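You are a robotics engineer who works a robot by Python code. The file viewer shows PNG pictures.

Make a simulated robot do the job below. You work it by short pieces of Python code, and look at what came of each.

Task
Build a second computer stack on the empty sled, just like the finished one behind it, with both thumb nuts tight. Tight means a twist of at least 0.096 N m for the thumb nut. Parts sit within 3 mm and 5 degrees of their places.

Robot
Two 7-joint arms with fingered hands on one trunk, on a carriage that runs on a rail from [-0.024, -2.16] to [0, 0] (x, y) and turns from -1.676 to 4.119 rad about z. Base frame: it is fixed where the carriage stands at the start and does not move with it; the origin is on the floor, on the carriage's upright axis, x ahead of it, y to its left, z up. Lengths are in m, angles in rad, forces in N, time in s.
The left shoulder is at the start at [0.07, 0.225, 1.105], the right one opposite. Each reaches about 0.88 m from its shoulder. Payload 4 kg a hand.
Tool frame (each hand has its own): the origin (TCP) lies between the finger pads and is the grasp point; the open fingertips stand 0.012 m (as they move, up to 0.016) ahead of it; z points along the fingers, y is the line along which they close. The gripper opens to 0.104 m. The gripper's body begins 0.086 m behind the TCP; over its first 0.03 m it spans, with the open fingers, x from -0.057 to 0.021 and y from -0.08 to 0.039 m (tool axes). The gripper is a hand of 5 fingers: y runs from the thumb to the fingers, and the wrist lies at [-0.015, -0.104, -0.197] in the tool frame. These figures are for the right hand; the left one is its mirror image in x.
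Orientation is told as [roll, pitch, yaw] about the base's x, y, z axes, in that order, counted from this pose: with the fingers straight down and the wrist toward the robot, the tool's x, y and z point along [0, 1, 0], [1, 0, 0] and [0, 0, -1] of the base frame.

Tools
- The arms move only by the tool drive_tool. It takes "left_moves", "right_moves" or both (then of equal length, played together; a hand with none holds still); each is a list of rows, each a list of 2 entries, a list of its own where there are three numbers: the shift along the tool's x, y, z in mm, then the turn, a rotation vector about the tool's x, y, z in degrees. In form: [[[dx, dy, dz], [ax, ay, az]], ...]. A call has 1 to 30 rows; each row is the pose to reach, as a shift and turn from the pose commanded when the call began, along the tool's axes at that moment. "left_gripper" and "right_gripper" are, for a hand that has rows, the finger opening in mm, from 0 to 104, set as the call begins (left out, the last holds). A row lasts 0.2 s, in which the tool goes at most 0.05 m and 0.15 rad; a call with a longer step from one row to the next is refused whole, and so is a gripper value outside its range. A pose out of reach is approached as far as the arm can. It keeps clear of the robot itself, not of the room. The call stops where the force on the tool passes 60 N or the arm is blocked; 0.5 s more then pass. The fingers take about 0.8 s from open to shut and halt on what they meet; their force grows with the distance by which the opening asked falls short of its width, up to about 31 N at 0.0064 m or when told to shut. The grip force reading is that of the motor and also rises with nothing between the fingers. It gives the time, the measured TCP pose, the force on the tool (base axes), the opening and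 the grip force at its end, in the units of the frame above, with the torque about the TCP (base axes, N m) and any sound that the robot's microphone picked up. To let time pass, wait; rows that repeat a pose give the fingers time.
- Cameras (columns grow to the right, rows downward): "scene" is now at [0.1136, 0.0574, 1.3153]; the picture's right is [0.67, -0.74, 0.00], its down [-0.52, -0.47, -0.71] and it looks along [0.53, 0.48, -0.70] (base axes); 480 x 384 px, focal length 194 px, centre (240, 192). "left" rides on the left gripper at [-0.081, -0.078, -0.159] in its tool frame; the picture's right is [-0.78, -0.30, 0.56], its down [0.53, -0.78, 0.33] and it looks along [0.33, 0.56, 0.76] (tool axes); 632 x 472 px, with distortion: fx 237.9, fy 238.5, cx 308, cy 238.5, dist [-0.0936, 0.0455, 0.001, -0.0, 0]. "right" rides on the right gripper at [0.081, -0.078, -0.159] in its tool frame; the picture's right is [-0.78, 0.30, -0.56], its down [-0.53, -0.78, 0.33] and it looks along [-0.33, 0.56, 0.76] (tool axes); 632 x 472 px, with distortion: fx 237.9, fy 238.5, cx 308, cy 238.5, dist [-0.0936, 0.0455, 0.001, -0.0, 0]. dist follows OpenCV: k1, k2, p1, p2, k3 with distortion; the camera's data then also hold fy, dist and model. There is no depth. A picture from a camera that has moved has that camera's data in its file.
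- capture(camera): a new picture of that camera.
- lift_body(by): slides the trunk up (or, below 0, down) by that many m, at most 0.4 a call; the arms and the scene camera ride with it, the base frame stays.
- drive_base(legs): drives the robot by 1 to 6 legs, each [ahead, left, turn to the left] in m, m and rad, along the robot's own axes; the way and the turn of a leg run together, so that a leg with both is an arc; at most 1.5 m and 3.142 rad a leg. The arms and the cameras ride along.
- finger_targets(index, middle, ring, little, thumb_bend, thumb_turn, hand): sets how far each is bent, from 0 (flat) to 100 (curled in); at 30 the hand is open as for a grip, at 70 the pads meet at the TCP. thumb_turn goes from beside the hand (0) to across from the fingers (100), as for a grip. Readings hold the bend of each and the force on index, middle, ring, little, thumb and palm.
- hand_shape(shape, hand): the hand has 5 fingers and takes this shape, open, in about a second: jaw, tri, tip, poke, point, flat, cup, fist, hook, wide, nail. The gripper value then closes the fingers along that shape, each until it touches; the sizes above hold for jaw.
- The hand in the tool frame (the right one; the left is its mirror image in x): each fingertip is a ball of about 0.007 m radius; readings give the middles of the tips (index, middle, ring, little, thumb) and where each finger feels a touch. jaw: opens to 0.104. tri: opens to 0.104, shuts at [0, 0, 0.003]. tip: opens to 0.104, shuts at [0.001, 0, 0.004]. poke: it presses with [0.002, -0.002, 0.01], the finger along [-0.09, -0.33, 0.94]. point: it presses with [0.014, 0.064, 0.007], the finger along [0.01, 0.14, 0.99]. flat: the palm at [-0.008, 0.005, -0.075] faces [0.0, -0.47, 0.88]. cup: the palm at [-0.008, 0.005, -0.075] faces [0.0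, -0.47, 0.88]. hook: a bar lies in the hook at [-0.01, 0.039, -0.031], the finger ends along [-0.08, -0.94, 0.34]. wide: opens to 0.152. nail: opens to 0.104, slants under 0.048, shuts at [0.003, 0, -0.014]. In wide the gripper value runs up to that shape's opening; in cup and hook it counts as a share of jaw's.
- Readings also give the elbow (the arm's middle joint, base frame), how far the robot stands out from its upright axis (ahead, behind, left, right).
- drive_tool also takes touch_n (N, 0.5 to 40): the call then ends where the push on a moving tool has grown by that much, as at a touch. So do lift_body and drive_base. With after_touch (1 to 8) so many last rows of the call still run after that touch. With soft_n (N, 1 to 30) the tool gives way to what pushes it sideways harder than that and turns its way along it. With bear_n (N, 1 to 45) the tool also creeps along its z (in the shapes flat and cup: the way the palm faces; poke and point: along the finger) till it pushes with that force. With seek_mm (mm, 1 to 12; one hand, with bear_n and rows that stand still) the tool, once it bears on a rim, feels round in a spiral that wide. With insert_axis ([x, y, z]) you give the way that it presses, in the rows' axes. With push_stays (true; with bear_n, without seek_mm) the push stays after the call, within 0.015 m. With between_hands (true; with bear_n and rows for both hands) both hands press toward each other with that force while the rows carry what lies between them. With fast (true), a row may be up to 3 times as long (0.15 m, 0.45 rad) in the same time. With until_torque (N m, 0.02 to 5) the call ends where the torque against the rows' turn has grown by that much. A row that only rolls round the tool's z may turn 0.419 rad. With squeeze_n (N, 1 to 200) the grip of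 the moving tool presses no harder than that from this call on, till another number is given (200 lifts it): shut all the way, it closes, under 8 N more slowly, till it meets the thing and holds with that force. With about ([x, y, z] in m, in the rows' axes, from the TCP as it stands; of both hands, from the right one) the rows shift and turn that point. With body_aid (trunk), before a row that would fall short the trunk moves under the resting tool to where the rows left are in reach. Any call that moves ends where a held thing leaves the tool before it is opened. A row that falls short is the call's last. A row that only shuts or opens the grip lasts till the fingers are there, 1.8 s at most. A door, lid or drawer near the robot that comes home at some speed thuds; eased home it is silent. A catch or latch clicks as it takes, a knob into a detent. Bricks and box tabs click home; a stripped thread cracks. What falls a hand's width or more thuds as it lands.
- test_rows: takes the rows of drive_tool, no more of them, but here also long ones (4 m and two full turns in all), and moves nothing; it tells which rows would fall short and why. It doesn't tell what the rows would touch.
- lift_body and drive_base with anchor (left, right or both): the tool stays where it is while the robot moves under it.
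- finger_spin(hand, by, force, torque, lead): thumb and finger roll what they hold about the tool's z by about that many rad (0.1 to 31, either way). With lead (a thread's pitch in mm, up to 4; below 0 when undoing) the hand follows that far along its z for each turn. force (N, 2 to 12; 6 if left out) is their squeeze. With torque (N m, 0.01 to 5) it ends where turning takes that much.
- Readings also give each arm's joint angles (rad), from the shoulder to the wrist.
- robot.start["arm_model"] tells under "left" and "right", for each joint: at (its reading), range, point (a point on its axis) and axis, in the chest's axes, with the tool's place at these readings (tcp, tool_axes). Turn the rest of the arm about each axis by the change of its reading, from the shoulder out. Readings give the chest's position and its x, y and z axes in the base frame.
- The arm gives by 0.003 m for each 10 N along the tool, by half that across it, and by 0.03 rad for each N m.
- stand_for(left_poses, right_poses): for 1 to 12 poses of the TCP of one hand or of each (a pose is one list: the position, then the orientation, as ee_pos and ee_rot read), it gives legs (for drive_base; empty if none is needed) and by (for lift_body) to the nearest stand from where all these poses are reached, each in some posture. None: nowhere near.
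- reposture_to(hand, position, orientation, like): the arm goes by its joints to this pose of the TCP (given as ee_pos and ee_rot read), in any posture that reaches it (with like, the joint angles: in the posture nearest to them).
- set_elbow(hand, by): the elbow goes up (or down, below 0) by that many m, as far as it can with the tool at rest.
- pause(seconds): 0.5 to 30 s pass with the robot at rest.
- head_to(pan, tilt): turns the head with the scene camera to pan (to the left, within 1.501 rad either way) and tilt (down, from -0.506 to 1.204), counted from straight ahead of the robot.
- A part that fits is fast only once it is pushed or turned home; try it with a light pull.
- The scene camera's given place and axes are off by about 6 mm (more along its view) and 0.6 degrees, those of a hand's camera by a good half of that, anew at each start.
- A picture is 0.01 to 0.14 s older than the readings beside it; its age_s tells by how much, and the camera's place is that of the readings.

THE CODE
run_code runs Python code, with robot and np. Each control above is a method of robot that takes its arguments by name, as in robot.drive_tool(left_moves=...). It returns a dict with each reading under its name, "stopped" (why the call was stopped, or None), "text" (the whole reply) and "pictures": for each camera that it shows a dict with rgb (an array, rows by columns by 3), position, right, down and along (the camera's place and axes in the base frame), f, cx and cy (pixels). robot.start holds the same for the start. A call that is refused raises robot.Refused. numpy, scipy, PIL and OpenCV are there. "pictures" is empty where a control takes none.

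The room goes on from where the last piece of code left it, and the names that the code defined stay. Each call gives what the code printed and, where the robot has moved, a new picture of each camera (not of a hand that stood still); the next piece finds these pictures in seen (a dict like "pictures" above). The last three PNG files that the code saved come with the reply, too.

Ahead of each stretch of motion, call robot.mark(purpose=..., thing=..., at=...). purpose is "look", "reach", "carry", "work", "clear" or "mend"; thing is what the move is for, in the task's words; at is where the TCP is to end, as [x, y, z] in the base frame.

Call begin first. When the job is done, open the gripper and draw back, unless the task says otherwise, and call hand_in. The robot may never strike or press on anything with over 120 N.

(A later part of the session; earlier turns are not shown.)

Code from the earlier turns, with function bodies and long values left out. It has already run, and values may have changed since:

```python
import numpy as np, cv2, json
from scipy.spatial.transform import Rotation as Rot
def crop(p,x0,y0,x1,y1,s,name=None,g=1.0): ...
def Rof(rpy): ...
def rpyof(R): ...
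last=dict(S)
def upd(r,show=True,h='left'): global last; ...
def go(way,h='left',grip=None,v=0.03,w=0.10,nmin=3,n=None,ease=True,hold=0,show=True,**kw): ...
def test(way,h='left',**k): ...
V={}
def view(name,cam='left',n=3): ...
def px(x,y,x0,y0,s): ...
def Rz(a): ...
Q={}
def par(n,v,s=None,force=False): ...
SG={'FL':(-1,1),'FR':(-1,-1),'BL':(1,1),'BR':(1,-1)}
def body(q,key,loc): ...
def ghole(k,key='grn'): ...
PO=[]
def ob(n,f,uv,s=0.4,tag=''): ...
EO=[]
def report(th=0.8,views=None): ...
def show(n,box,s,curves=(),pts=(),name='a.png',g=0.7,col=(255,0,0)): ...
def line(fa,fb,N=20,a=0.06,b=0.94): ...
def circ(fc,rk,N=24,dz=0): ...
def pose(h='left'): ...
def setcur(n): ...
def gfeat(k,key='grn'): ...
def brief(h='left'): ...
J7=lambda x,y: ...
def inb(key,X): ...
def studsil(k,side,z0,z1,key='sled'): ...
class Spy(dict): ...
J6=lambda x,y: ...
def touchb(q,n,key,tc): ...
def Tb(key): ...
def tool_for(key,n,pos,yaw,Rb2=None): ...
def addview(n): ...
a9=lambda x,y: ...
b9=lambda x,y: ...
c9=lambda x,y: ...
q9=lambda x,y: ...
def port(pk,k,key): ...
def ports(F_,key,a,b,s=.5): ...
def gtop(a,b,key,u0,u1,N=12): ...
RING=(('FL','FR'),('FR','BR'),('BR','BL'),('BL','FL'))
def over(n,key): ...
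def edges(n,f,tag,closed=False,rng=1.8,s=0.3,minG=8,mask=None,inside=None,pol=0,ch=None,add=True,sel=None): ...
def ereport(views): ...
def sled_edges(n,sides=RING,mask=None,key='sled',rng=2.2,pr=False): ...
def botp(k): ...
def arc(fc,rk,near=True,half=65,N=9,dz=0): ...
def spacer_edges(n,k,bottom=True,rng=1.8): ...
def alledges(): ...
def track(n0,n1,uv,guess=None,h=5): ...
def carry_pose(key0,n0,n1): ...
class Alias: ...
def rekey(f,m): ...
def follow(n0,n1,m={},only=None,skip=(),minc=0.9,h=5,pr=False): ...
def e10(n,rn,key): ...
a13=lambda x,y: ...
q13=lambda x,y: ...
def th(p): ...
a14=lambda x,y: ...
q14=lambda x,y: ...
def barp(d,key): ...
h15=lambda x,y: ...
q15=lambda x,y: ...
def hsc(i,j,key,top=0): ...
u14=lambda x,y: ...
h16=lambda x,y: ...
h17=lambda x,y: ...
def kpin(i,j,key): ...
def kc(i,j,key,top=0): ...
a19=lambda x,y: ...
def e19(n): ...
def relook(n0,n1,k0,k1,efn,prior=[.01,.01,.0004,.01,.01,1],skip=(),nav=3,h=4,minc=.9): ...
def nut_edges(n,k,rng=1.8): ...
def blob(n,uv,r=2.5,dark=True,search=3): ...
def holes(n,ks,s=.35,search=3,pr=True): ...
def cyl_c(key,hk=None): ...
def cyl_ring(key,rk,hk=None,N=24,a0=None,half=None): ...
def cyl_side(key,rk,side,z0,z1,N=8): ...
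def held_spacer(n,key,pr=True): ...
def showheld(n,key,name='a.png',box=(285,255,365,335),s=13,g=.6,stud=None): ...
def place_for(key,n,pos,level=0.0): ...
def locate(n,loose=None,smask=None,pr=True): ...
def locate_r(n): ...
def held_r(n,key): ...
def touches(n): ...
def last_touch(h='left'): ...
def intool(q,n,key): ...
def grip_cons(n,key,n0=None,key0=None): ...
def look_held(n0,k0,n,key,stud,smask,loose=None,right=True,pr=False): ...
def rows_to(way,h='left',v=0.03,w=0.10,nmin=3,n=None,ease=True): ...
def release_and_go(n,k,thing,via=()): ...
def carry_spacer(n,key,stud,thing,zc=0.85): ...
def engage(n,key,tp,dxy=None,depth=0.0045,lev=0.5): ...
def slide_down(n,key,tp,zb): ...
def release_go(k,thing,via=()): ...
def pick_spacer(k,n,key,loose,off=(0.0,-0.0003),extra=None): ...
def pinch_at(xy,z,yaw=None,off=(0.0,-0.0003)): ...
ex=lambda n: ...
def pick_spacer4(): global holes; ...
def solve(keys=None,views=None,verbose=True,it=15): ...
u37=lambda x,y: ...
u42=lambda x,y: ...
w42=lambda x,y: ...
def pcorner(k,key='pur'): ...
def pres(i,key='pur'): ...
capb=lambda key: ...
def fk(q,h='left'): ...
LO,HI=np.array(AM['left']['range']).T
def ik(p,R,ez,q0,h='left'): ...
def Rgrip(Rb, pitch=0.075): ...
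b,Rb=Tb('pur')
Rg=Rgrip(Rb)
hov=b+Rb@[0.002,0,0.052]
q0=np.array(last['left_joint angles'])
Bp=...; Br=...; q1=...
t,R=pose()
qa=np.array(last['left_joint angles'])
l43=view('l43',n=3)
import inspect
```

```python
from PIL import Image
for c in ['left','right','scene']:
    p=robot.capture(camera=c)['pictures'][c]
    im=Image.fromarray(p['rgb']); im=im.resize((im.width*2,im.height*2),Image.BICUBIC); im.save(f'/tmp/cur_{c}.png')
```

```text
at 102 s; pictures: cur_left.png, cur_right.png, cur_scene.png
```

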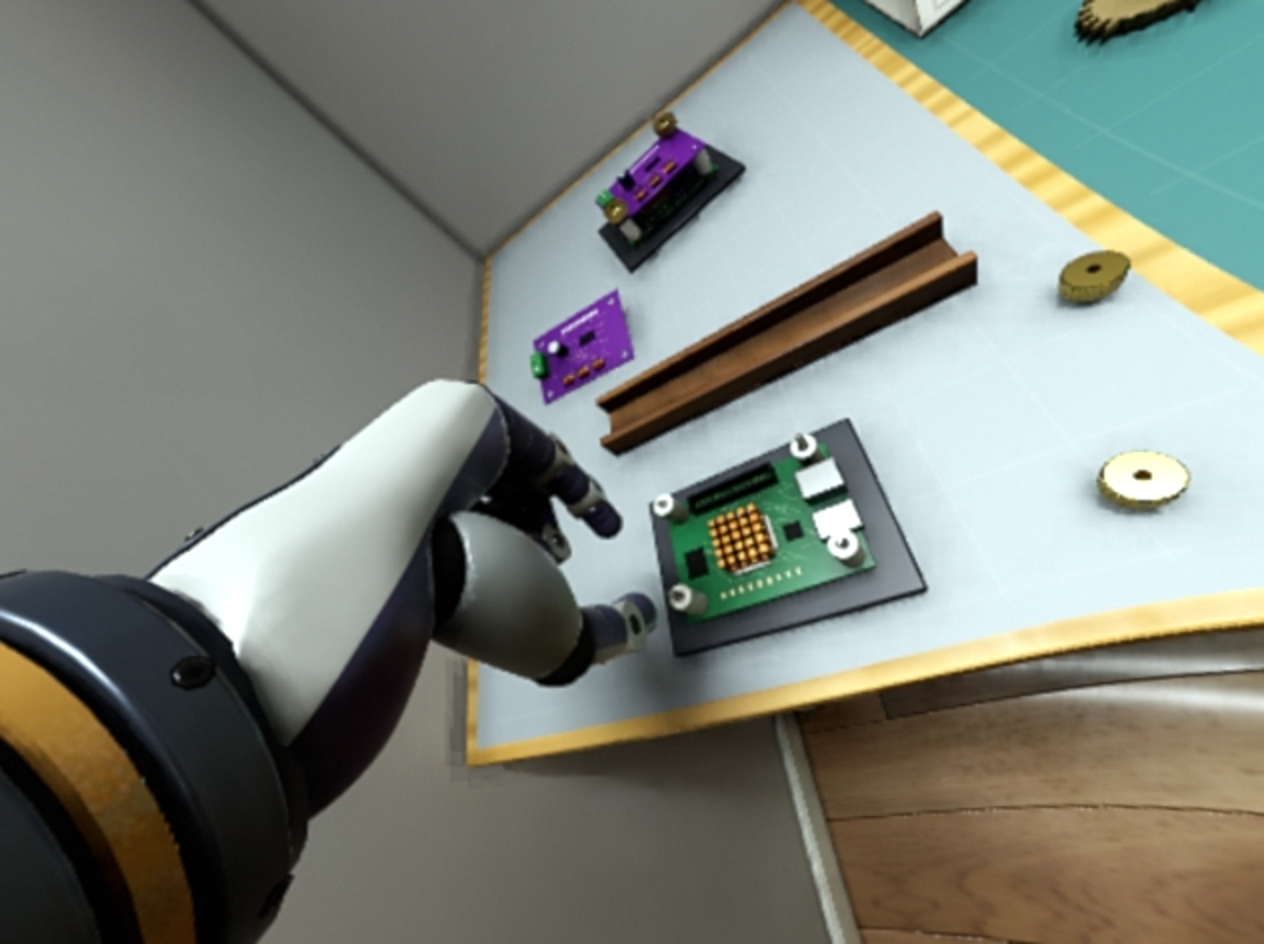

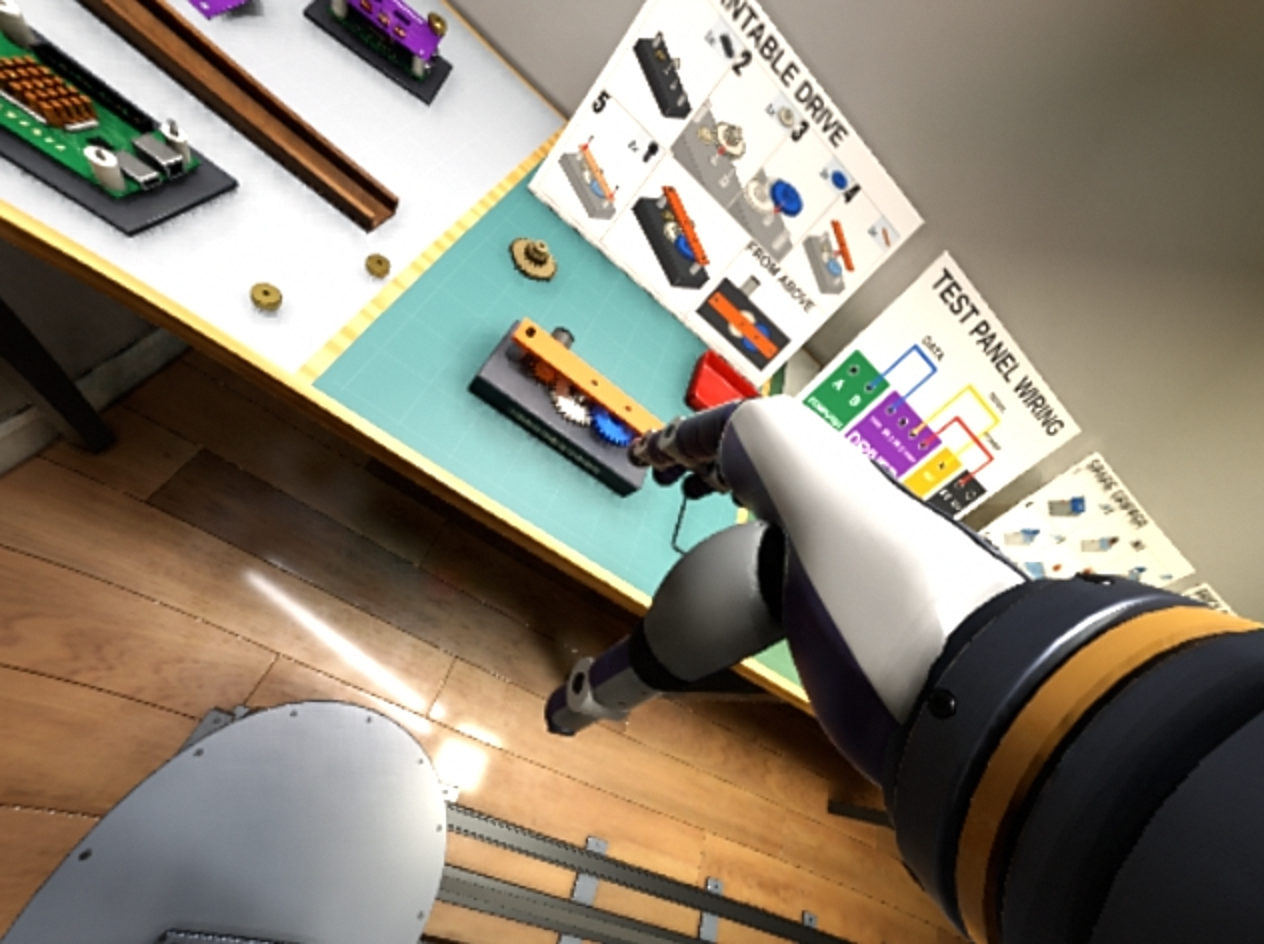

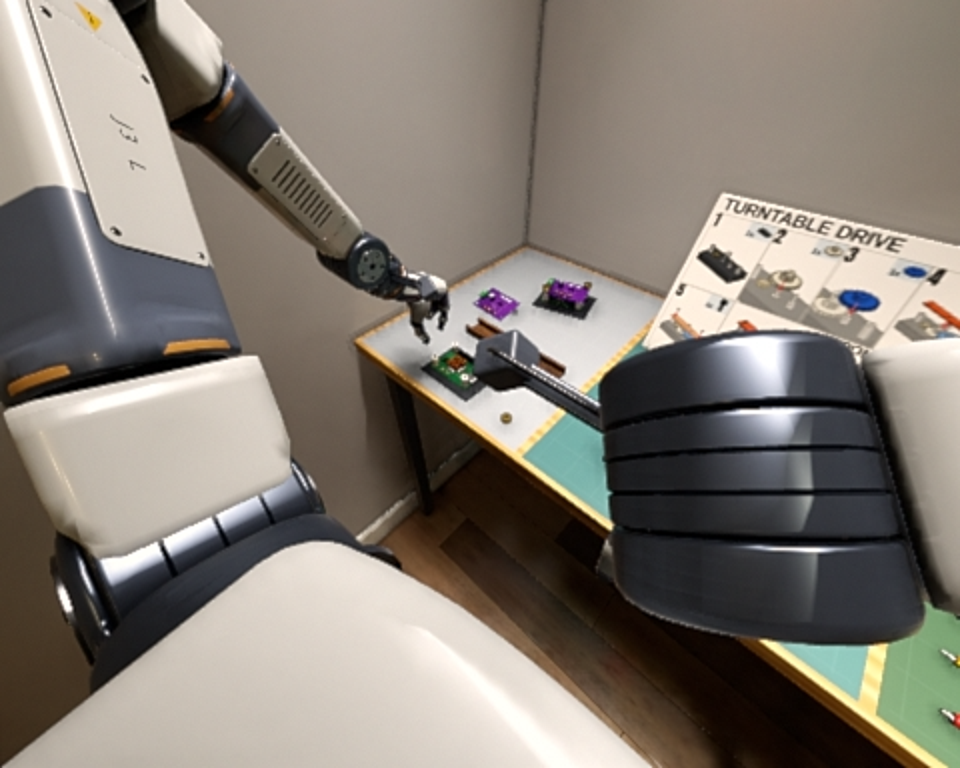

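```python
robot.mark(purpose='reach',thing='purple add-on board',at=[0.70,0.557,0.815])
r=upd(robot.reposture_to(hand='left',position=list(map(float,Bp)),orientation=list(map(float,Br)),like=[float(x) for x in q1]))
print(r['text'])
view('l44');addview('l44')
```

```text
t 105.5 stopped None
   ee_pos [0.6193, 0.5096, 0.9256];   ee_rot [-0.077, -0.049, 0.498];   contact_force [-0.1, 0.1, 0.6];   torque [-0.02, 0.01, 0.01];   finger_gap 0.0254;   grip_force 0.1;   finger forces [0.0, 0.0, 0.1, 0.0, 0.1, 0.0];   elbow [0.2123, 0.5095, 0.9871];
time_s: 105.5
left_ee_pos: [0.6193, 0.5096, 0.9256]
left_ee_rot: [-0.077, -0.049, 0.498]
left_contact_force: [-0.1, 0.1, 0.6]
left_torque: [-0.02, 0.01, 0.01]
left_finger_gap: 0.0254
left_grip_force: 0.1
left_shape: tip
left_bend: [59.0, 93.0, 95.0, 96.0, 60.0, 100.0]
left_finger forces: [0.0, 0.0, 0.1, 0.0, 0.1, 0.0]
left_fingertips: [[0.0002, 0.0208, 0.0042], [0.0094, -0.0041, -0.0472], [0.0255, -0.0071, -0.0562], [0.0364, -0.0085, -0.0615], [-0.0002, -0.0213, 0.0028]]
left_joint angles: [0.75, 1.002, -0.33, 1.524, 0.747, -1.4, 0.62]
left_elbow: [0.2123, 0.5095, 0.9871]
right_ee_pos: [0.3073, 0.0612, 1.0196]
right_ee_rot: [0.002, 0.001, -0.002]
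right_contact_force: [-0.3, 0.7, -0.8]
right_torque: [0.03, -0.03, 0.03]
right_finger_gap: 0.1034
right_grip_force: 0.1
right_shape: jaw
right_bend: [30.0, 30.0, 30.0, 30.0, 30.0, 97.0]
right_finger forces: [0.0, 0.0, 0.0, 0.1, 0.0, 0.1]
right_fingertips: [[0.0062, 0.0572, 0.0026], [-0.0111, 0.0588, 0.0037], [-0.028, 0.059, -0.0001], [-0.0422, 0.0566, -0.0191], [-0.0001, -0.0594, 0.0028]]
right_joint angles: [2.215, 0.058, -1.552, 2.257, 1.58, -1.587, 2.201]
right_elbow: [0.3416, -0.2262, 1.3187]
trunk travel left (down, up): [-0.606, 0.334]
robot x, y, heading: [-0.0007, -0.0003, 0.002]
stands out: [0.662, 0.228, 0.58, 2.382]
chest position: [-0.0009, -0.0009, 1.1125]
chest axes: [[1.0, 0.0, 0.0001], [0.0, 1.0, -0.0001], [-0.0001, 0.0001, 1.0]]
head pan, tilt: [0.737, 0.78]
at 105 s; pictures: scene, left
```

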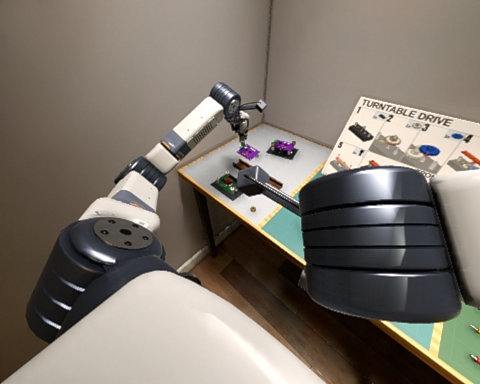

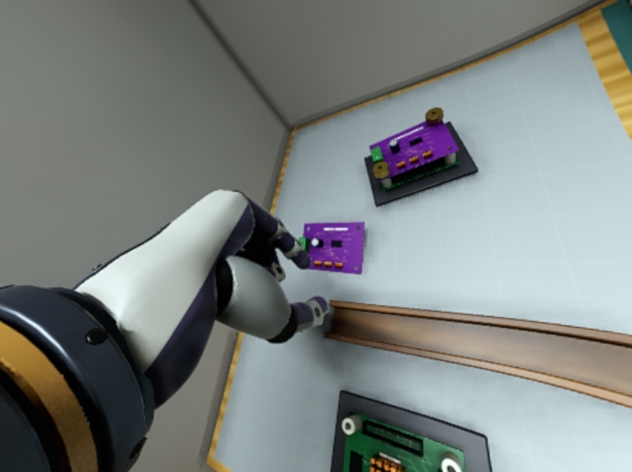

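```python
def pboard(key='pur'):
    P4=[pcorner(k,key)(Q,None)[0] for k in RING_K] if False else None
print(RING,SG)
def poutline(key='pur'):
    c=[pcorner(k,key)(Q,None)[0] for k in ['FL','FR','BR','BL']]
    return [line(c[i],c[(i+1)%4]) for i in range(4)]
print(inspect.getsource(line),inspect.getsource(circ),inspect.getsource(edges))
show('l44',(280,200,390,290),10,curves=poutline(),name='a.png',g=0.8)
crop(V['l44'],350,95,490,215,8,'b.png',0.7)
test([(hov,Rg)])
print({k:Q[k].round(4) for k in Q if k.startswith('p')})
```

```text
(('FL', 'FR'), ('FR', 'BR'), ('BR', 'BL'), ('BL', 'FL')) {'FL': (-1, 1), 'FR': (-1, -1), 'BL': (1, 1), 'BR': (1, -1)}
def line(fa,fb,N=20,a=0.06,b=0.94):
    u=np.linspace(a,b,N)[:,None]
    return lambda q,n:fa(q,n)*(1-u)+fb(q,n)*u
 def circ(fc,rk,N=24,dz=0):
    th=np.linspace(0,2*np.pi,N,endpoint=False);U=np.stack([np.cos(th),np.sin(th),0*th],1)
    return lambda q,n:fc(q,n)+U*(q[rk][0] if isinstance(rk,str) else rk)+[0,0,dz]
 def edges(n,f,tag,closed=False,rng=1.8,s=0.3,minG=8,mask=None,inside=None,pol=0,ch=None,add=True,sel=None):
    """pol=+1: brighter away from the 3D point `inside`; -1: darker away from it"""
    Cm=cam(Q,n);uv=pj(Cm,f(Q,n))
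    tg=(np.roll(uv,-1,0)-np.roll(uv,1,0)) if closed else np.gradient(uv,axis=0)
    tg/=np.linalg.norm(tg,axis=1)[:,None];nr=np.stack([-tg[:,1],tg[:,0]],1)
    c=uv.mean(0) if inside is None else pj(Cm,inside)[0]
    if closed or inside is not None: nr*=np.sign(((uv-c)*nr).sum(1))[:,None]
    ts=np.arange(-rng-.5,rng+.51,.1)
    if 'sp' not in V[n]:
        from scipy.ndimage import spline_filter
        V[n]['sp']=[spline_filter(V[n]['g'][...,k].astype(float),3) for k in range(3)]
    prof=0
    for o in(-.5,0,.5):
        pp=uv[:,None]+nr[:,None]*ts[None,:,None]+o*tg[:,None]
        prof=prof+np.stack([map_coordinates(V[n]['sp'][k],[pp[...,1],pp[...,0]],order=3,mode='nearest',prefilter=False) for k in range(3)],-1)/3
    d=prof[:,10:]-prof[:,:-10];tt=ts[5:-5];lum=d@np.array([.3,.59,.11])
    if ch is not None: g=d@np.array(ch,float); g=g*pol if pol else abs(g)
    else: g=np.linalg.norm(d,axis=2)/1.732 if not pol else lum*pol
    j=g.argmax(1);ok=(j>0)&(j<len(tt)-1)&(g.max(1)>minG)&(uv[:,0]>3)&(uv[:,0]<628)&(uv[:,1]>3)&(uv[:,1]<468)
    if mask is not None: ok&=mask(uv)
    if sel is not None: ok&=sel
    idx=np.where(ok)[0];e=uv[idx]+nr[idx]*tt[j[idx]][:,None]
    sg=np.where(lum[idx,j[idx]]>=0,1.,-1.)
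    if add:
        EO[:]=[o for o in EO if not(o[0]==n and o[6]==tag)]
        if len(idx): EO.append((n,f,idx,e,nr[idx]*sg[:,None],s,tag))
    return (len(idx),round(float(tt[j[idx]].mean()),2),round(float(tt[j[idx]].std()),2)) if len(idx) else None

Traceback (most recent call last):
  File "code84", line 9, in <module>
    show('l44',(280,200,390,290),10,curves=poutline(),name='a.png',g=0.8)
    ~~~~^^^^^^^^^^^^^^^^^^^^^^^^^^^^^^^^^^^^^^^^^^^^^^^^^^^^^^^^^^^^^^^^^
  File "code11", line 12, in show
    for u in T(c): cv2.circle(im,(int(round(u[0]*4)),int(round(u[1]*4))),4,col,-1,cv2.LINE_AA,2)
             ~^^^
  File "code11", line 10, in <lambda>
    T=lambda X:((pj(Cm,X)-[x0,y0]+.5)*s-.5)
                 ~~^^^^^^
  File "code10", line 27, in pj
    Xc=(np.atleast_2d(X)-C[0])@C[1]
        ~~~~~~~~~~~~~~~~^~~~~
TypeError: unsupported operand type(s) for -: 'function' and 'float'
at 105 s; pictures: none, as the robot has not moved
```

```python
def poutline(key='pur',n=None):
    return [line(pcorner(a,key),pcorner(b_,key))(Q,n) for a,b_ in RING]
show('l44',(280,200,390,290),10,curves=poutline(),name='a.png',g=0.8)
crop(V['l44'],350,95,490,215,8,'b.png',0.7)
test([(hov,Rg)])
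print({k:Q[k].round(4) for k in Q if k.startswith('p')})
```

```text
every row is in reach
left fingertips at the last pose, as now bent (base frame): [[0.692, 0.579, 0.857], [0.666, 0.553, 0.902], [0.648, 0.551, 0.906], [0.636, 0.55, 0.908], [0.688, 0.537, 0.855]]
{'pat': array([0.0259, 0.0399]), 'pA': array([-0.017 , -0.0032, -0.0498, -0.0305,  0.0078]), 'pB': array([ 0.0035,  0.0176, -0.0498, -0.0304,  0.0127]), 'pur': array([ 0.7011,  0.5568,  0.8099,  0.0032, -0.2889, -0.0941]), 'pdim': array([0.0336, 0.0481]), 'p_chip': array([ 0.0045, -0.01  ,  0.0012]), 'p_cap': array([0.0061, 0.017 , 0.013 ]), 'p_ta': array([0.0051, 0.0403, 0.0135]), 'p_tb': array([-0.0026,  0.0414,  0.0129]), 'p_r0': array([-0.0248, -0.016 ,  0.0028]), 'p_rd': array([0.016])}
at 105 s; pictures: scene, a.png, b.png
```

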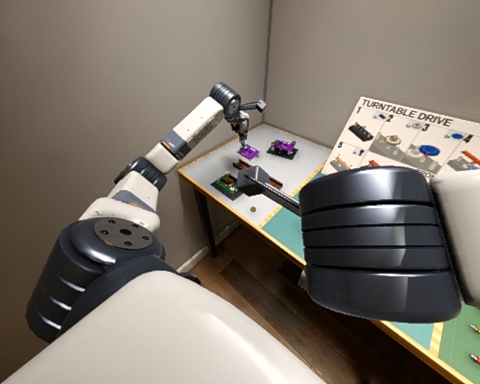

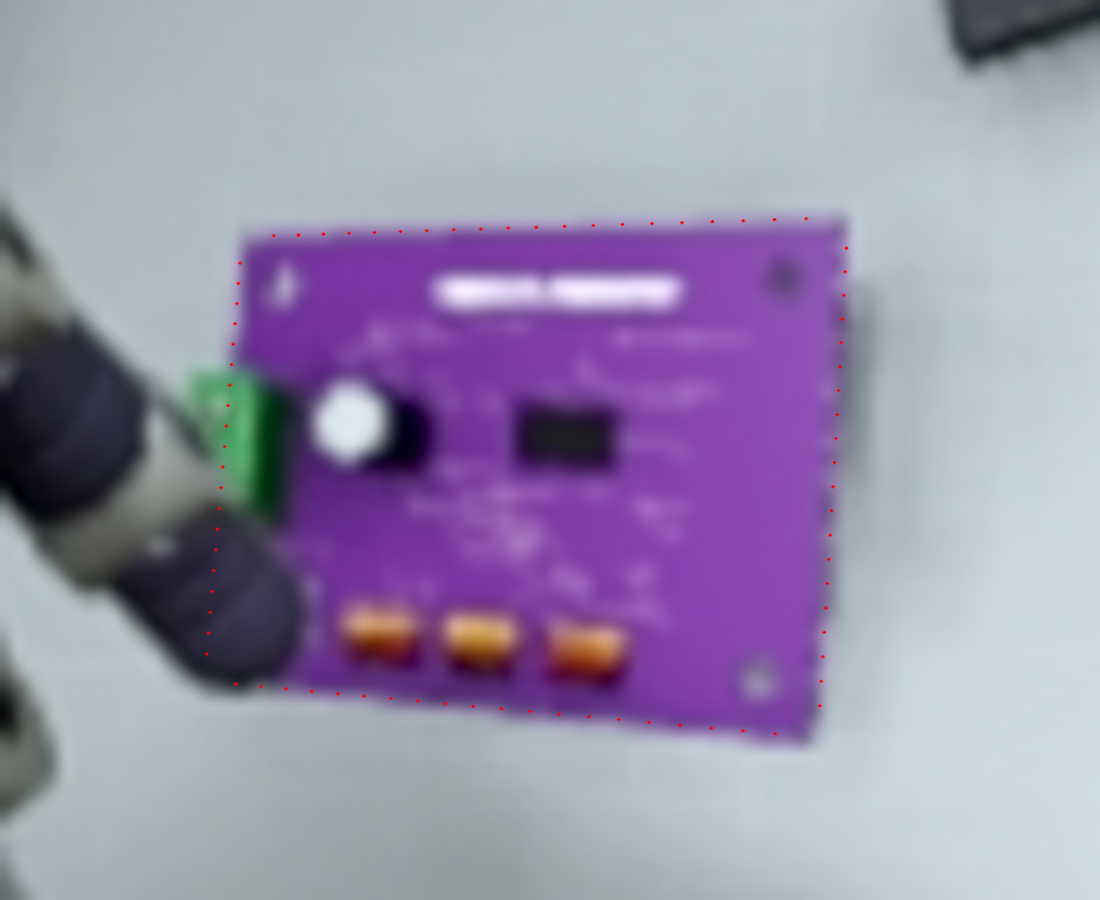

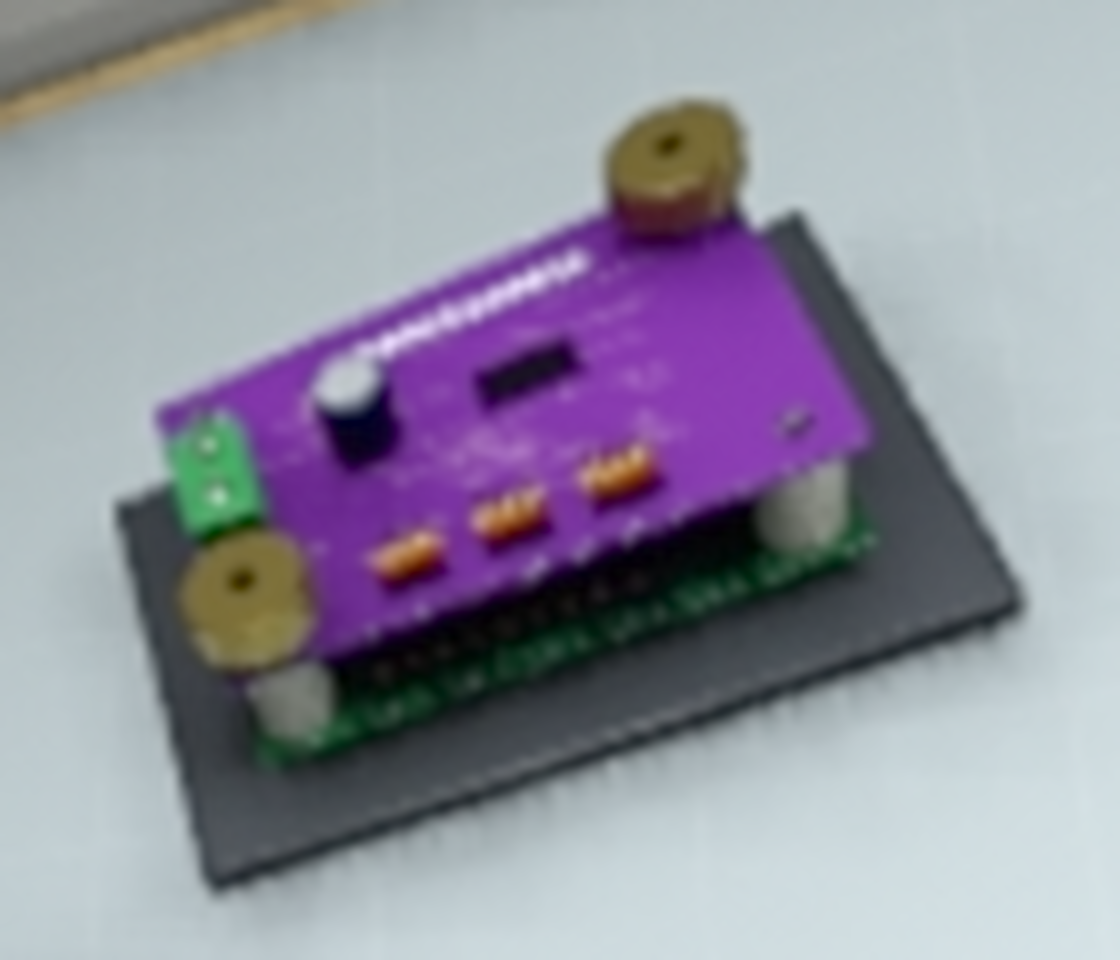

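```python
upd(robot.hand_shape(shape='tri',hand='left'))
r=go([(hov,Rg)],v=0.04,w=0.12)
print(last['left_joint angles'],last['left_fingertips'])
view('l45');addview('l45')
show('l45',(200,150,460,400),4,curves=poutline(),name='a.png',g=0.8)
```

```text
t 106.3 stopped None
   ee_pos [0.6195, 0.5096, 0.9255];   ee_rot [-0.077, -0.048, 0.496];   contact_force [-0.8, -0.1, -0.3];   torque [-0.02, -0.02, 0.01];   finger_gap 0.0945;   grip_force 0.1;   finger forces [0.0, 0.0, 0.0, 0.0, 0.1, 0.1];   elbow [0.2123, 0.5095, 0.9871];
t 109.6 stopped None
   ee_pos [0.6892, 0.5585, 0.8592];   ee_rot [-0.288, -0.073, 1.5];   contact_force [-0.4, -0.1, 0.8];   torque [0.01, -0.01, 0.01];   finger_gap 0.0963;   grip_force 0.1;   finger forces [0.1, 0.1, 0.1, 0.0, 0.1, 0.1];   elbow [0.3014, 0.4271, 0.9615];
   extra {"left joints allow a turn about the tool's z of": [2.269, -0.698]}
[0.922, 0.654, -0.407, 1.065, 0.061, -1.496, 1.489] [[-0.0083, 0.0569, 0.0028], [0.0089, 0.0584, 0.0035], [0.0255, -0.0071, -0.0562], [0.0364, -0.0085, -0.0615], [0.0006, -0.0603, 0.0019]]
at 111 s; pictures: scene, left, a.png
```

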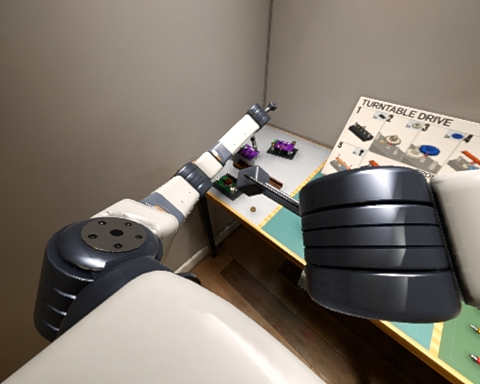

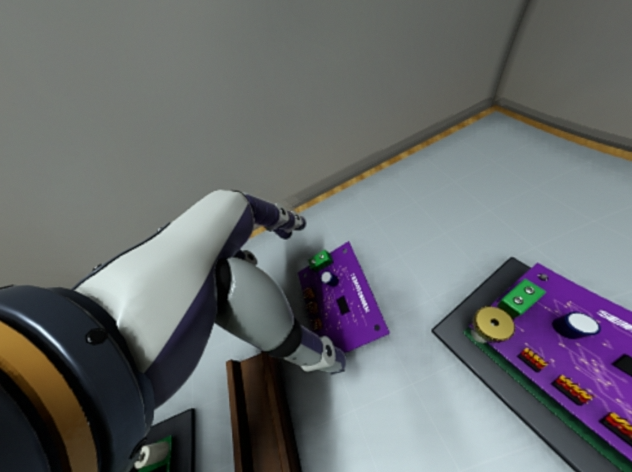

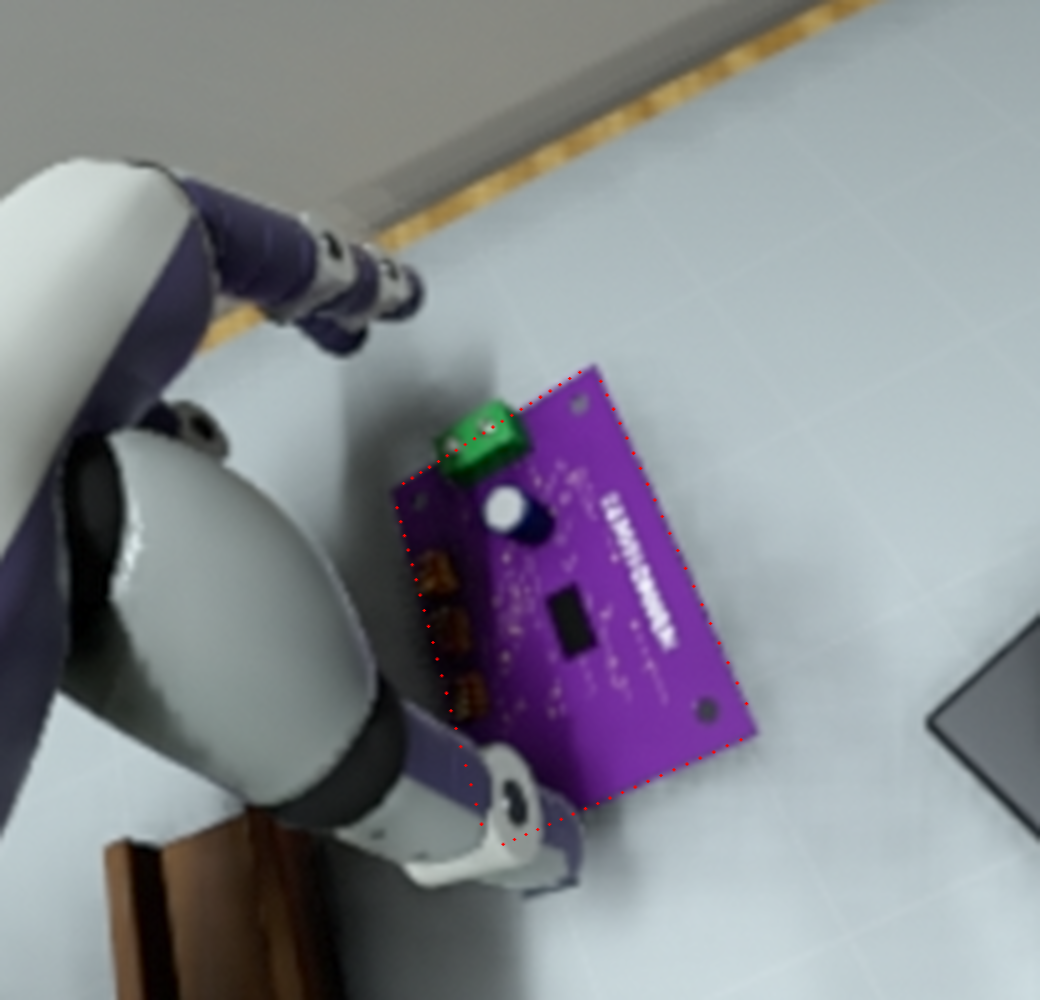

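```python
crop(V['l45'],450,245,570,365,9,'b.png',0.7)
crop(V['l45'],290,232,400,362,9,'c.png',0.6)
def pedges(n,key='pur',masks={},sides=RING,rng=1.8):
    out={}
    for a,b_ in sides:
        out[a+b_]=edges(n,line(pcorner(a,key),pcorner(b_,key),N=24),'pe'+a+b_,rng=rng,ch=[0,1,0],pol=1,inside=Q[key][:3],mask=masks.get(a+b_))
    return out
print(pedges('l44',masks={'FLFR':lambda u:u[:,0]>314,'BLFL':lambda u:u[:,1]<234}))
print(pedges('l45',masks={'FLFR':lambda u:u[:,1]<283,'FRBR':lambda u:u[:,0]>350,'BLFL':lambda u:(u[:,0]>334)|(u[:,0]<307)}))
print([ (o[0],o[4]) for o in PO if o[4].startswith('p')][:80])
print(sorted(set((o[0],o[6]) for o in EO if o[6].startswith('p'))))
```

```text
{'FLFR': (18, 0.53, 0.24), 'FRBR': (24, 0.4, 0.46), 'BRBL': (24, -0.19, 0.26), 'BLFL': (5, -0.3, 0.14)}
{'FLFR': (3, 0.47, 0.09), 'FRBR': (13, 0.62, 0.16), 'BRBL': (24, 0.46, 0.22), 'BLFL': (10, -0.05, 0.26)}
[('l2', 'pin'), ('l2', 'pin'), ('l2', 'pin'), ('l2', 'pin'), ('l2', 'pin'), ('l2', 'pin'), ('l2', 'pin'), ('l2', 'pin'), ('l2', 'pin'), ('l2', 'pin'), ('l2', 'pin'), ('l2', 'pin'), ('l2', 'pin'), ('l1', 'pad'), ('l1', 'pad'), ('l1', 'pad'), ('l1', 'pad'), ('l1', 'pad'), ('l1', 'pad'), ('l1', 'pad'), ('l1', 'pad'), ('l1', 'pad'), ('l2', 'pad'), ('l2', 'pad'), ('l2', 'pad'), ('l2', 'pad'), ('l2', 'pad'), ('l3', 'pad'), ('l3', 'pad'), ('l3', 'pad'), ('l3', 'pad'), ('l3', 'pad'), ('l3', 'pad'), ('l3', 'pin'), ('l3', 'pin'), ('l3', 'pin'), ('l3', 'pin'), ('l3', 'pin'), ('l3', 'pin'), ('l3', 'pin'), ('l3', 'pin'), ('l4', 'pad'), ('l4', 'pad'), ('l4', 'pad'), ('l4', 'pad'), ('l4', 'pad'), ('l4', 'pad'), ('l4', 'pad'), ('l5', 'pad'), ('l5', 'pad'), ('l5', 'pad'), ('l5', 'pad'), ('l5', 'pad'), ('l5', 'pad'), ('l7', 'pad'), ('l7', 'pad'), ('l7', 'pad'), ('l7', 'pad'), ('l7', 'pad'), ('l6', 'pad'),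 ('l6', 'pad'), ('l6', 'pad'), ('l6', 'pad'), ('l6', 'pad'), ('l6', 'pad'), ('l9', 'pAFL'), ('l9', 'pAFR'), ('l9', 'pABR'), ('l9', 'pABL'), ('l9', 'pBFL'), ('l9', 'pBFR'), ('l9', 'pBBR'), ('l9', 'pBBL'), ('l5', 'pAFL'), ('l5', 'pAFR'), ('l5', 'pABR'), ('l5', 'pABL'), ('l5', 'pBFL'), ('l5', 'pBFR'), ('l5', 'pBBR')]
[('l44', 'peBLFL'), ('l44', 'peBRBL'), ('l44', 'peFLFR'), ('l44', 'peFRBR'), ('l45', 'peBLFL'), ('l45', 'peBRBL'), ('l45', 'peFLFR'), ('l45', 'peFRBR')]
at 111 s; pictures: b.png, c.png
```

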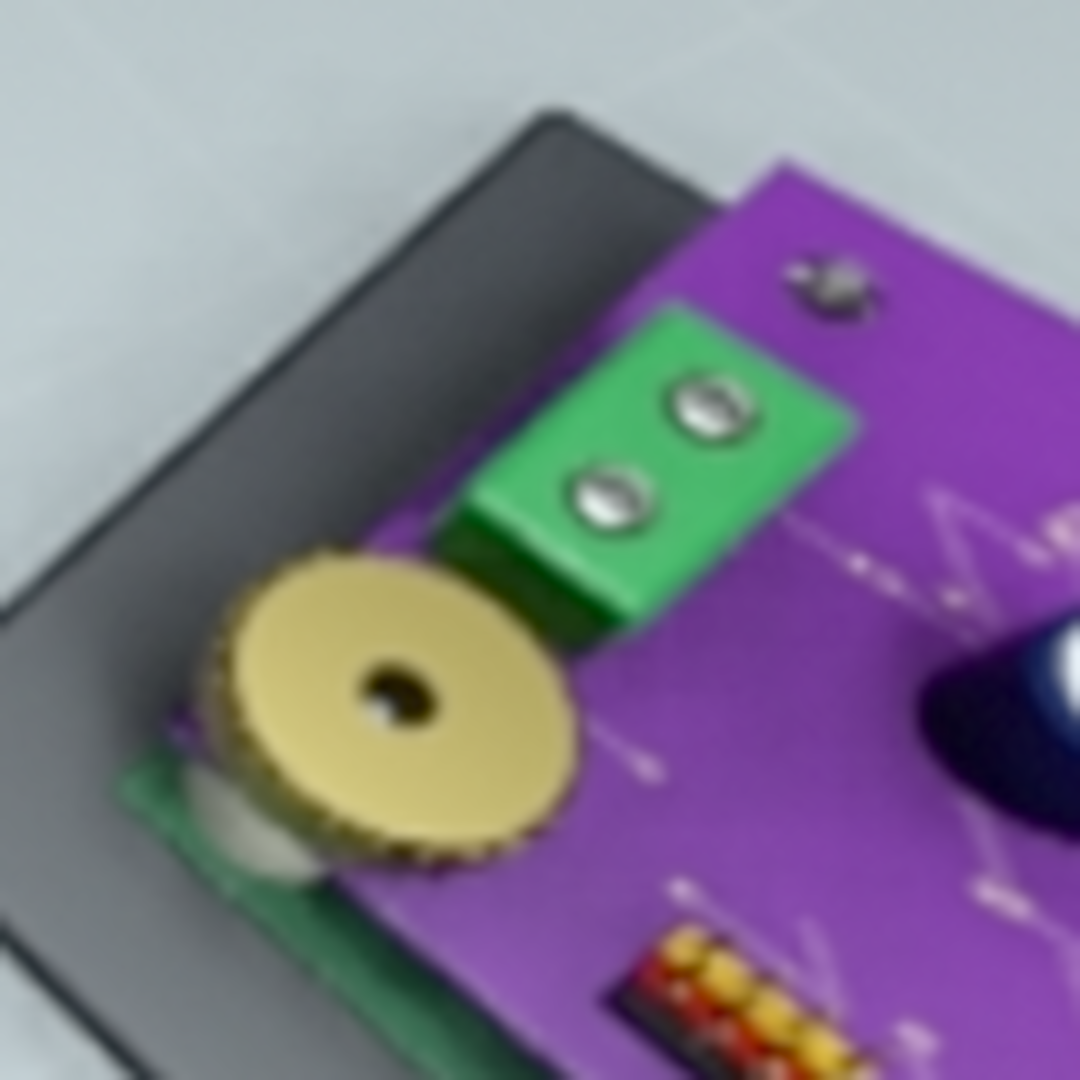

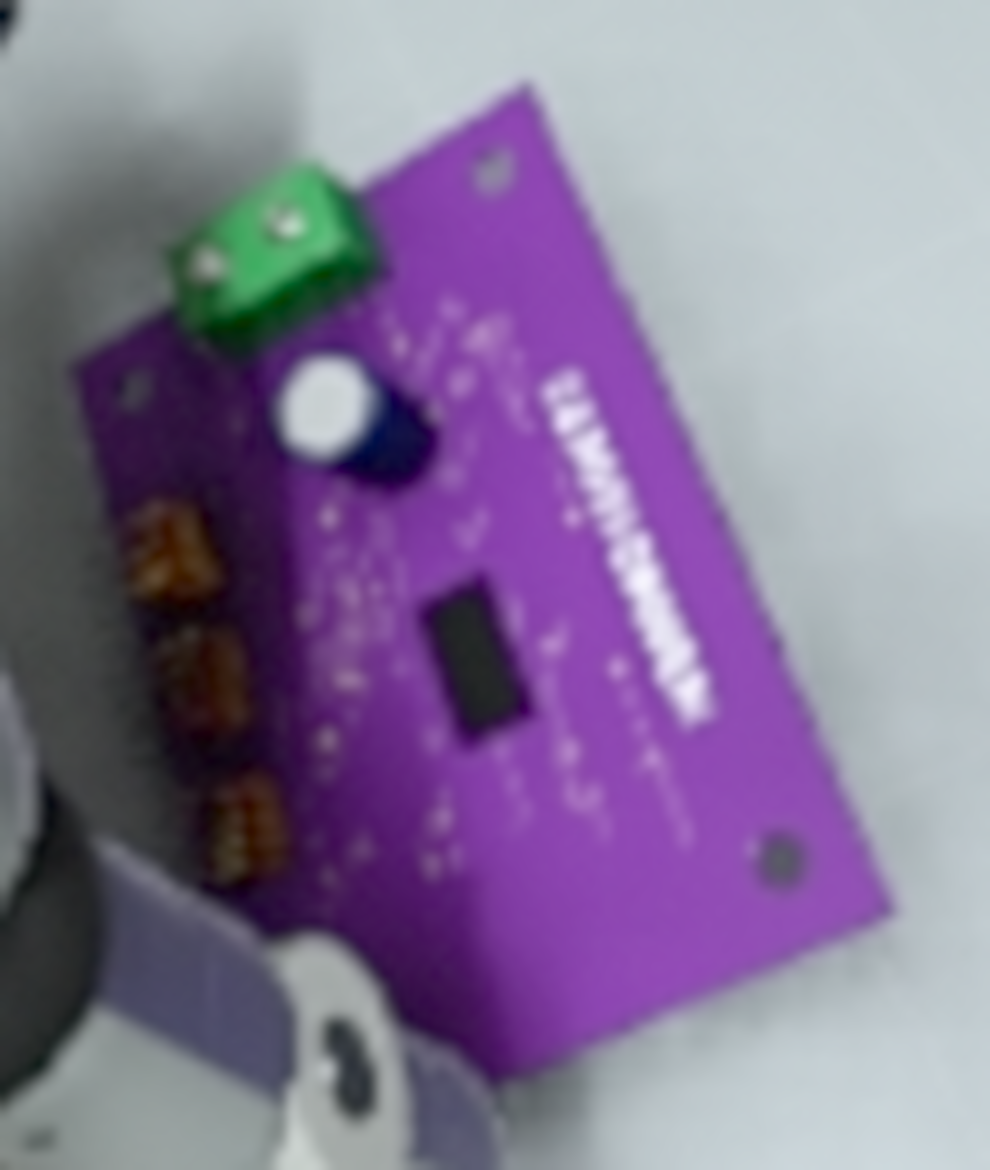

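```python
print(sorted(set((o[0],o[4]) for o in PO if o[4] in('pur','pcorner','purple') or 'pur' in o[4] or o[4].startswith('p_') or o[4].startswith('pc') or o[4].startswith('ph'))))
print([k for k in Q if not k.startswith('v_')])
import collections
print(collections.Counter(o[4] for o in PO))
```

```text
[('l0', 'pcap'), ('l0', 'pchip'), ('l37', 'pcap'), ('l37', 'pcapb'), ('l37', 'pchip'), ('l37', 'phBR'), ('l37', 'phFL'), ('l37', 'phFR'), ('l42', 'pcap'), ('l42', 'pcapb'), ('l42', 'pchip'), ('l42', 'phBL'), ('l42', 'phBR'), ('l42', 'phFL'), ('l42', 'phFR'), ('r42', 'phFR')]
['m_left', 'm_right', 'zt', 'sled', 'sdim', 'pat', 'hexh', 'studh', 'grn', 'gdim', 'rh', 'sph', 'nuth', 'sp1', 'sp2', 'sp3', 'sp4', 'nut1', 'nut2', 'chip', 'fsled', 'hs', 'hsd', 'g_sm', 'g_pad0', 'g_padd', 'spr', 'spri', 'g4', 'g5', 'hd1', 'hd2', 'hd3', 'g7', 'rs', 'g6', 'pA', 'pB', 'g9', 'eb', 'g10', 'g11', 'g13', 'gs', 'bar', 'hs2', 'hsw', 'k17', 'k18', 'k19', 'k20', 'k21', 'k22', 'nutr', 's25', 's26', 's27', 's28', 's30', 's31', 's32', 's34', 's35', 's36', 's38', 's39', 's40', 's41', 'pur', 'pdim', 'p_chip', 'p_cap', 'p_ta', 'p_tb', 'p_r0', 'p_rd']
Counter({'pad': 113, 'kpin': 65, 'pin': 56, 'nut2': 30, 'sp2': 25, 'nut1': 25, 'sp3': 23, 'gBR': 23, 'gFR': 19, 'sp1': 17, 'sm': 17, 'sBR': 16, 'tBR': 16, 'sFR': 15, 'hFR': 15, 'chip': 15, 'hsb': 14, 'hs_hole': 14, 'pAFL': 13, 'pAFR': 13, 'pBFL': 13, 'pBFR': 13, 'pABR': 12, 'bar': 12, 'pBBR': 11, 'tFR': 10, 'pABL': 10, 'xFR': 9, 'ftip': 9, 'pBBL': 9, 'pres': 9, 'xBR': 8, 'gBL': 8, 'gFL': 7, 'sp4': 6, 'hd3': 6, 'xBL': 5, 'tBL': 5, 'hBL': 5, 'fFR': 5, 'hd1': 5, 'hd2': 5, 'tFL': 4, 'pFR': 4, 'pBR': 4, 'sBL': 3, 'hFL': 3, 'pFL': 3, 'phFR': 3, 'pchip': 3, 'pcap': 3, 'sFL': 2, 'hBR': 2, 'fFL': 2, 'kb': 2, 'pBL': 2, 'phFL': 2, 'phBR': 2, 'ptb': 2, 'pta': 2,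 'pcapb': 2, 'xFL': 1, 'phBL': 1})
at 111 s; pictures: none, as the robot has not moved
```

```python
cb=lambda x,y:px(x,y,450,245,9); cc=lambda x,y:px(x,y,290,232,9)
par('blk',[0.001,0.040,0.010,0.006,0.011],[.003,.003,.003,.003,.003],force=True)
def bcorner(k,key='pur',top=1): return lambda q,n:body(q,key,[q['blk'][0]+SG[k][0]*q['blk'][2],q['blk'][1]+SG[k][1]*q['blk'][3],q['blk'][4]*top])
print(Q['fsled'],Q['sled'])
par('fin',[Q['fsled'][0],Q['fsled'][1],0.837,0,0,0.0],[.005,.005,.001,.002,.002,.3],force=True)
PO[:]=[o for o in PO if o[0]!='l45' and o[0]!='l44']
n='l45'
for k,uv in dict(BL=(312,158),BR=(366,236),FR=(218,320),FL=(166,245)).items(): ob(n,bcorner(k),cc(*uv),0.7,'bk'+k)
ob(n,bcorner('BR',top=0),cc(392,270),0.7,'bk0');ob(n,bcorner('FR',top=0),cc(245,357),0.7,'bk0')
ob(n,gfeat('p_cap','pur'),cc(325,408),0.4,'pcap');ob(n,gfeat('p_chip','pur'),cc(476,660),0.4,'pchip')
ob(n,gfeat('p_ta','pur'),cc(284,220),0.4,'pta');ob(n,gfeat('p_tb','pur'),cc(205,264),0.4,'ptb')
for k,uv in dict(BL=(492,170),BR=(780,860),FL=(133,390)).items(): ob(n,ghole(k,'pur'),cc(*uv),0.4,'ph'+k)
for k,uv in dict(BL=(675,298),BR=(864,415),FR=(637,622),FL=(460,497)).items(): ob(n,bcorner(k,'fin'),cb(*uv),0.5,'fbk'+k)
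ob(n,gfeat('p_ta','fin'),cb(712,405),0.4,'fta');ob(n,gfeat('p_tb','fin'),cb(610,495),0.4,'ftb')
ob(n,pcorner('BL','fin'),cb(785,155),0.5,'fBL');ob(n,pcorner('FL','fin'),cb(162,722),0.8,'fFL');ob(n,ghole('BL','fin'),cb(835,288),0.8,'fhBL')
n='l44';ca=lambda x,y:px(x,y,280,200,10);cf=lambda x,y:px(x,y,350,95,8)
ob(n,gfeat('p_cap','pur'),ca(351,422),0.4,'pcap');ob(n,gfeat('p_chip','pur'),ca(566,437),0.4,'pchip')
for k,uv in dict(BL=(284,286),BR=(783,278),FR=(758,680)).items(): ob(n,ghole(k,'pur'),ca(*uv),0.4,'ph'+k)
ob(n,gfeat('p_cap','fin'),cf(350,385),0.4,'fcap');ob(n,gfeat('p_chip','fin'),cf(527,372),0.4,'fchip')
ob(n,gfeat('p_ta','fin'),cf(207,442),0.4,'fta');ob(n,gfeat('p_tb','fin'),cf(217,497),0.4,'ftb')
ob(n,pcorner('BL','fin'),cf(153,410),0.6,'fBL');ob(n,pcorner('FR','fin'),cf(875,437),0.6,'fFR');ob(n,ghole('FR','fin'),cf(795,422),0.6,'fhFR')
solve(['fin'],['l44','l45'],verbose=False)
solve(['pur','pdim','blk','fin','p_cap','p_chip','p_ta','p_tb','v_l44','v_l45'],['l0','l37','l42','r42','l44','l45'])
report(['l44','l45']) if 'report' in globals() else None
ereport(['l44','l45'])
```

```text
[0.825  0.4473 0.2334] [ 0.4819  0.4604 -0.0274]
pur [ 701.3  556.7  809.8    7.6 -280.2  -98.8] +- [0.4 0.2 0.2 3.3 4.1 1.8]
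pdim [34.1 48.3] +- [0.1 0.1]
blk [ 0.6 40.4 11.   5.8 11.4] +- [0.3 0.2 0.2 0.1 0.5]
fin [821.2 445.2 837.   -0.1  -0.4 236.2] +- [0.7 0.3 0.7 2.  2.  4.8]
p_cap [ 3.8 16.3 15. ] +- [0.3 0.3 0.4]
p_chip [ 4.4 -9.8  1.2] +- [0.3 0.2 0.4]
p_ta [ 5.1 40.4 13.2] +- [0.3 0.2 0.4]
p_tb [-5.2 40.5 14. ] +- [0.3 0.2 0.4]
v_l44 [ 0.6  0.2  0.3 -1.  -0.2  0.4] +- [0.4 0.4 0.6 1.8 1.9 1.6]
v_l45 [ 0.4  0.3 -0.6 -0.  -0.   1.1] +- [0.4 0.2 0.5 1.9 1.9 1.6]
rms 0.86 271
Traceback (most recent call last):
  File "code89", line 25, in <module>
    report(['l44','l45']) if 'report' in globals() else None
    ~~~~~~^^^^^^^^^^^^^^^
  File "code10", line 111, in report
    if np.linalg.norm(e)>th: print(n,t,e.round(2))
       ^^^^^^^^^^^^^^^^^^^^
numpy._core._exceptions._UFuncNoLoopError: ufunc 'greater' did not contain a loop with signature matching types (<class 'numpy.dtypes.Float64DType'>, <class 'numpy.dtypes.StrDType'>) -> None
at 111 s; pictures: none, as the robot has not moved
```

```python
setcur('l45')
b,Rb=Tb('pur')
def Rg2(Rb,yaw=0.08,pitch=-0.045): return Rgrip(Rb@Rz(yaw),pitch)
def tcp_on(b,Rb,loc): return b+Rb@np.array(loc)
LOC=np.array([0.0027,0.0283,0.0138])
Rgg=Rg2(Rb);pg=tcp_on(b,Rb,LOC)
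for t in ([-0.0083,0.0245,0.004],[0.0089,0.0245,0.004],[0.0004,-0.0265,0.0028]):
    print(((pg+Rgg@np.array(t)-b)@Rb*1000).round(1))
print(pg,rpyof(Rgg))
sb=np.r_[Q['sled'][:2],0.837];Rs=Rz(Q['sled'][2])
pp=tcp_on(sb,Rs,LOC);Rpp=Rg2(Rs);print(pp,rpyof(Rpp))
def rows_abs(way,h='left'):
    p0,Ra=pose(h)
    return [[(Ra.T@(np.array(p)-p0)*1000).round(3).tolist(),np.degrees(Rot.from_matrix(Ra.T@R).as_rotvec()).round(4).tolist()] for p,R in way]
way=[(pg,Rgg),(pg+[0,0,0.06],Rgg),(pp+[0.03,0.01,0.05],Rpp),(pp+[0,0,0.02],Rpp),(pp,Rpp),(pp+[0,0,-0.004],Rpp)]
print(robot.test_rows(left_moves=rows_abs(way))['text'])
qc=np.array(last['left_joint angles'])
for ez in (0.96,1.0,1.05,1.1,1.15,1.2):
    q,e,pts=ik(pp,Rpp,ez,qc);print(ez,q.round(2),round(e,4),pts[3].round(3))
print(LO,HI)
```

```text
[ 9.  53.2  8.7]
[-8.1 51.8  8.7]
[ 4.4  1.8 12.2]
[0.7029 0.5849 0.824 ] [-0.2804  0.0578  1.5375]
[0.4854 0.4886 0.8508] [0.     0.045  1.6234]
every row is in reach
left fingertips at the last pose, as now bent (base frame): [[0.49, 0.545, 0.841], [0.472, 0.546, 0.84], [0.459, 0.482, 0.903], [0.448, 0.481, 0.909], [0.487, 0.428, 0.849]]
0.96 [ 0.78  1.14 -0.73  1.8   0.74 -2.01  1.96] 0.0013 [0.188 0.529 1.008]
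1.0 [ 0.79  1.14 -0.74  1.8   0.74 -2.01  1.96] 0.0002 [0.189 0.529 1.008]
1.05 [ 1.07  1.22 -1.11  1.8   0.89 -1.91  2.06] 0.0 [0.19  0.539 1.05 ]
1.1 [ 1.54  1.25 -1.7   1.8   1.03 -1.77  2.16] 0.0 [0.196 0.542 1.1  ]
1.15 [ 1.97  1.19 -2.24  1.8   1.17 -1.62  2.24] 0.0 [0.205 0.535 1.15 ]
1.2 [ 2.2   1.08 -2.57  1.8   1.28 -1.48  2.29] 0.0001 [0.216 0.52  1.192]
[-1.1519 -0.4014 -2.5656  0.0349 -2.8623 -2.0071 -3.002 ] [2.9671 2.5656 2.5656 2.5133 2.8623 2.0071 3.002 ]
at 113 s; pictures: scene
```

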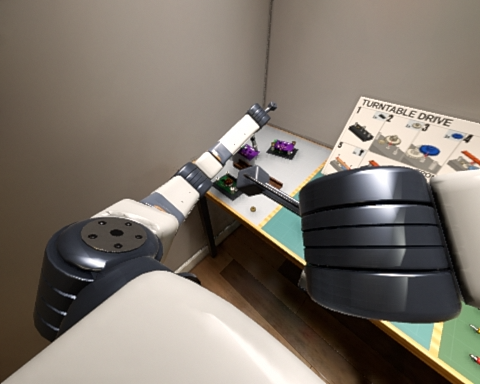

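```python
view('l45b');
d=np.abs(V['l45b']['f32']-V['l45']['f32']).mean(2)
print(d[235:360,295:395].mean(),d[235:360,295:395].max(),d.mean())
u,c=track('l45','l45b',cc(325,408),cc(325,408),5);print(u-cc(325,408),c)
if np.linalg.norm(u-cc(325,408))<0.6:
    robot.mark(purpose='reach',thing='purple add-on board',at=pg.round(4).tolist())
    nb=Rb[:,2]
    r=go([(pg+nb*0.018,Rgg),(pg+nb*0.004,Rgg)],grip=47,v=0.012,w=0.05)
    print(last['left_joint angles'],last['left_fingertips'],last_touch())
    view('l46');addview('l46')
    show('l46',(250,200,430,400),5,curves=poutline(),name='a.png',g=0.7)
```

```text
1.9366933 44.888885 1.6028119
[0.0958 0.055 ] 0.99759537
t 117.4 stopped None
   ee_pos [0.7007, 0.586, 0.8283];   ee_rot [-0.286, 0.055, 1.536];   contact_force [1.1, 0.2, -0.9];   torque [0.04, 0.01, -0.02];   finger_gap 0.0466;   grip_force 0.0;   finger forces [0.0, 0.1, 0.0, 0.0, 0.0, 0.0];   elbow [0.319, 0.4162, 0.979];
   extra {"left joints allow a turn about the tool's z of": [1.92, -0.349]}
[1.011, 0.614, -0.36, 0.785, 0.117, -1.363, 1.436] [[-0.0079, 0.0303, 0.0037], [0.0086, 0.0304, 0.0037], [0.0255, -0.0071, -0.0562], [0.0364, -0.0085, -0.0615], [-0.0006, -0.0313, 0.003]] None
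at 117 s; pictures: scene, left, a.png
```

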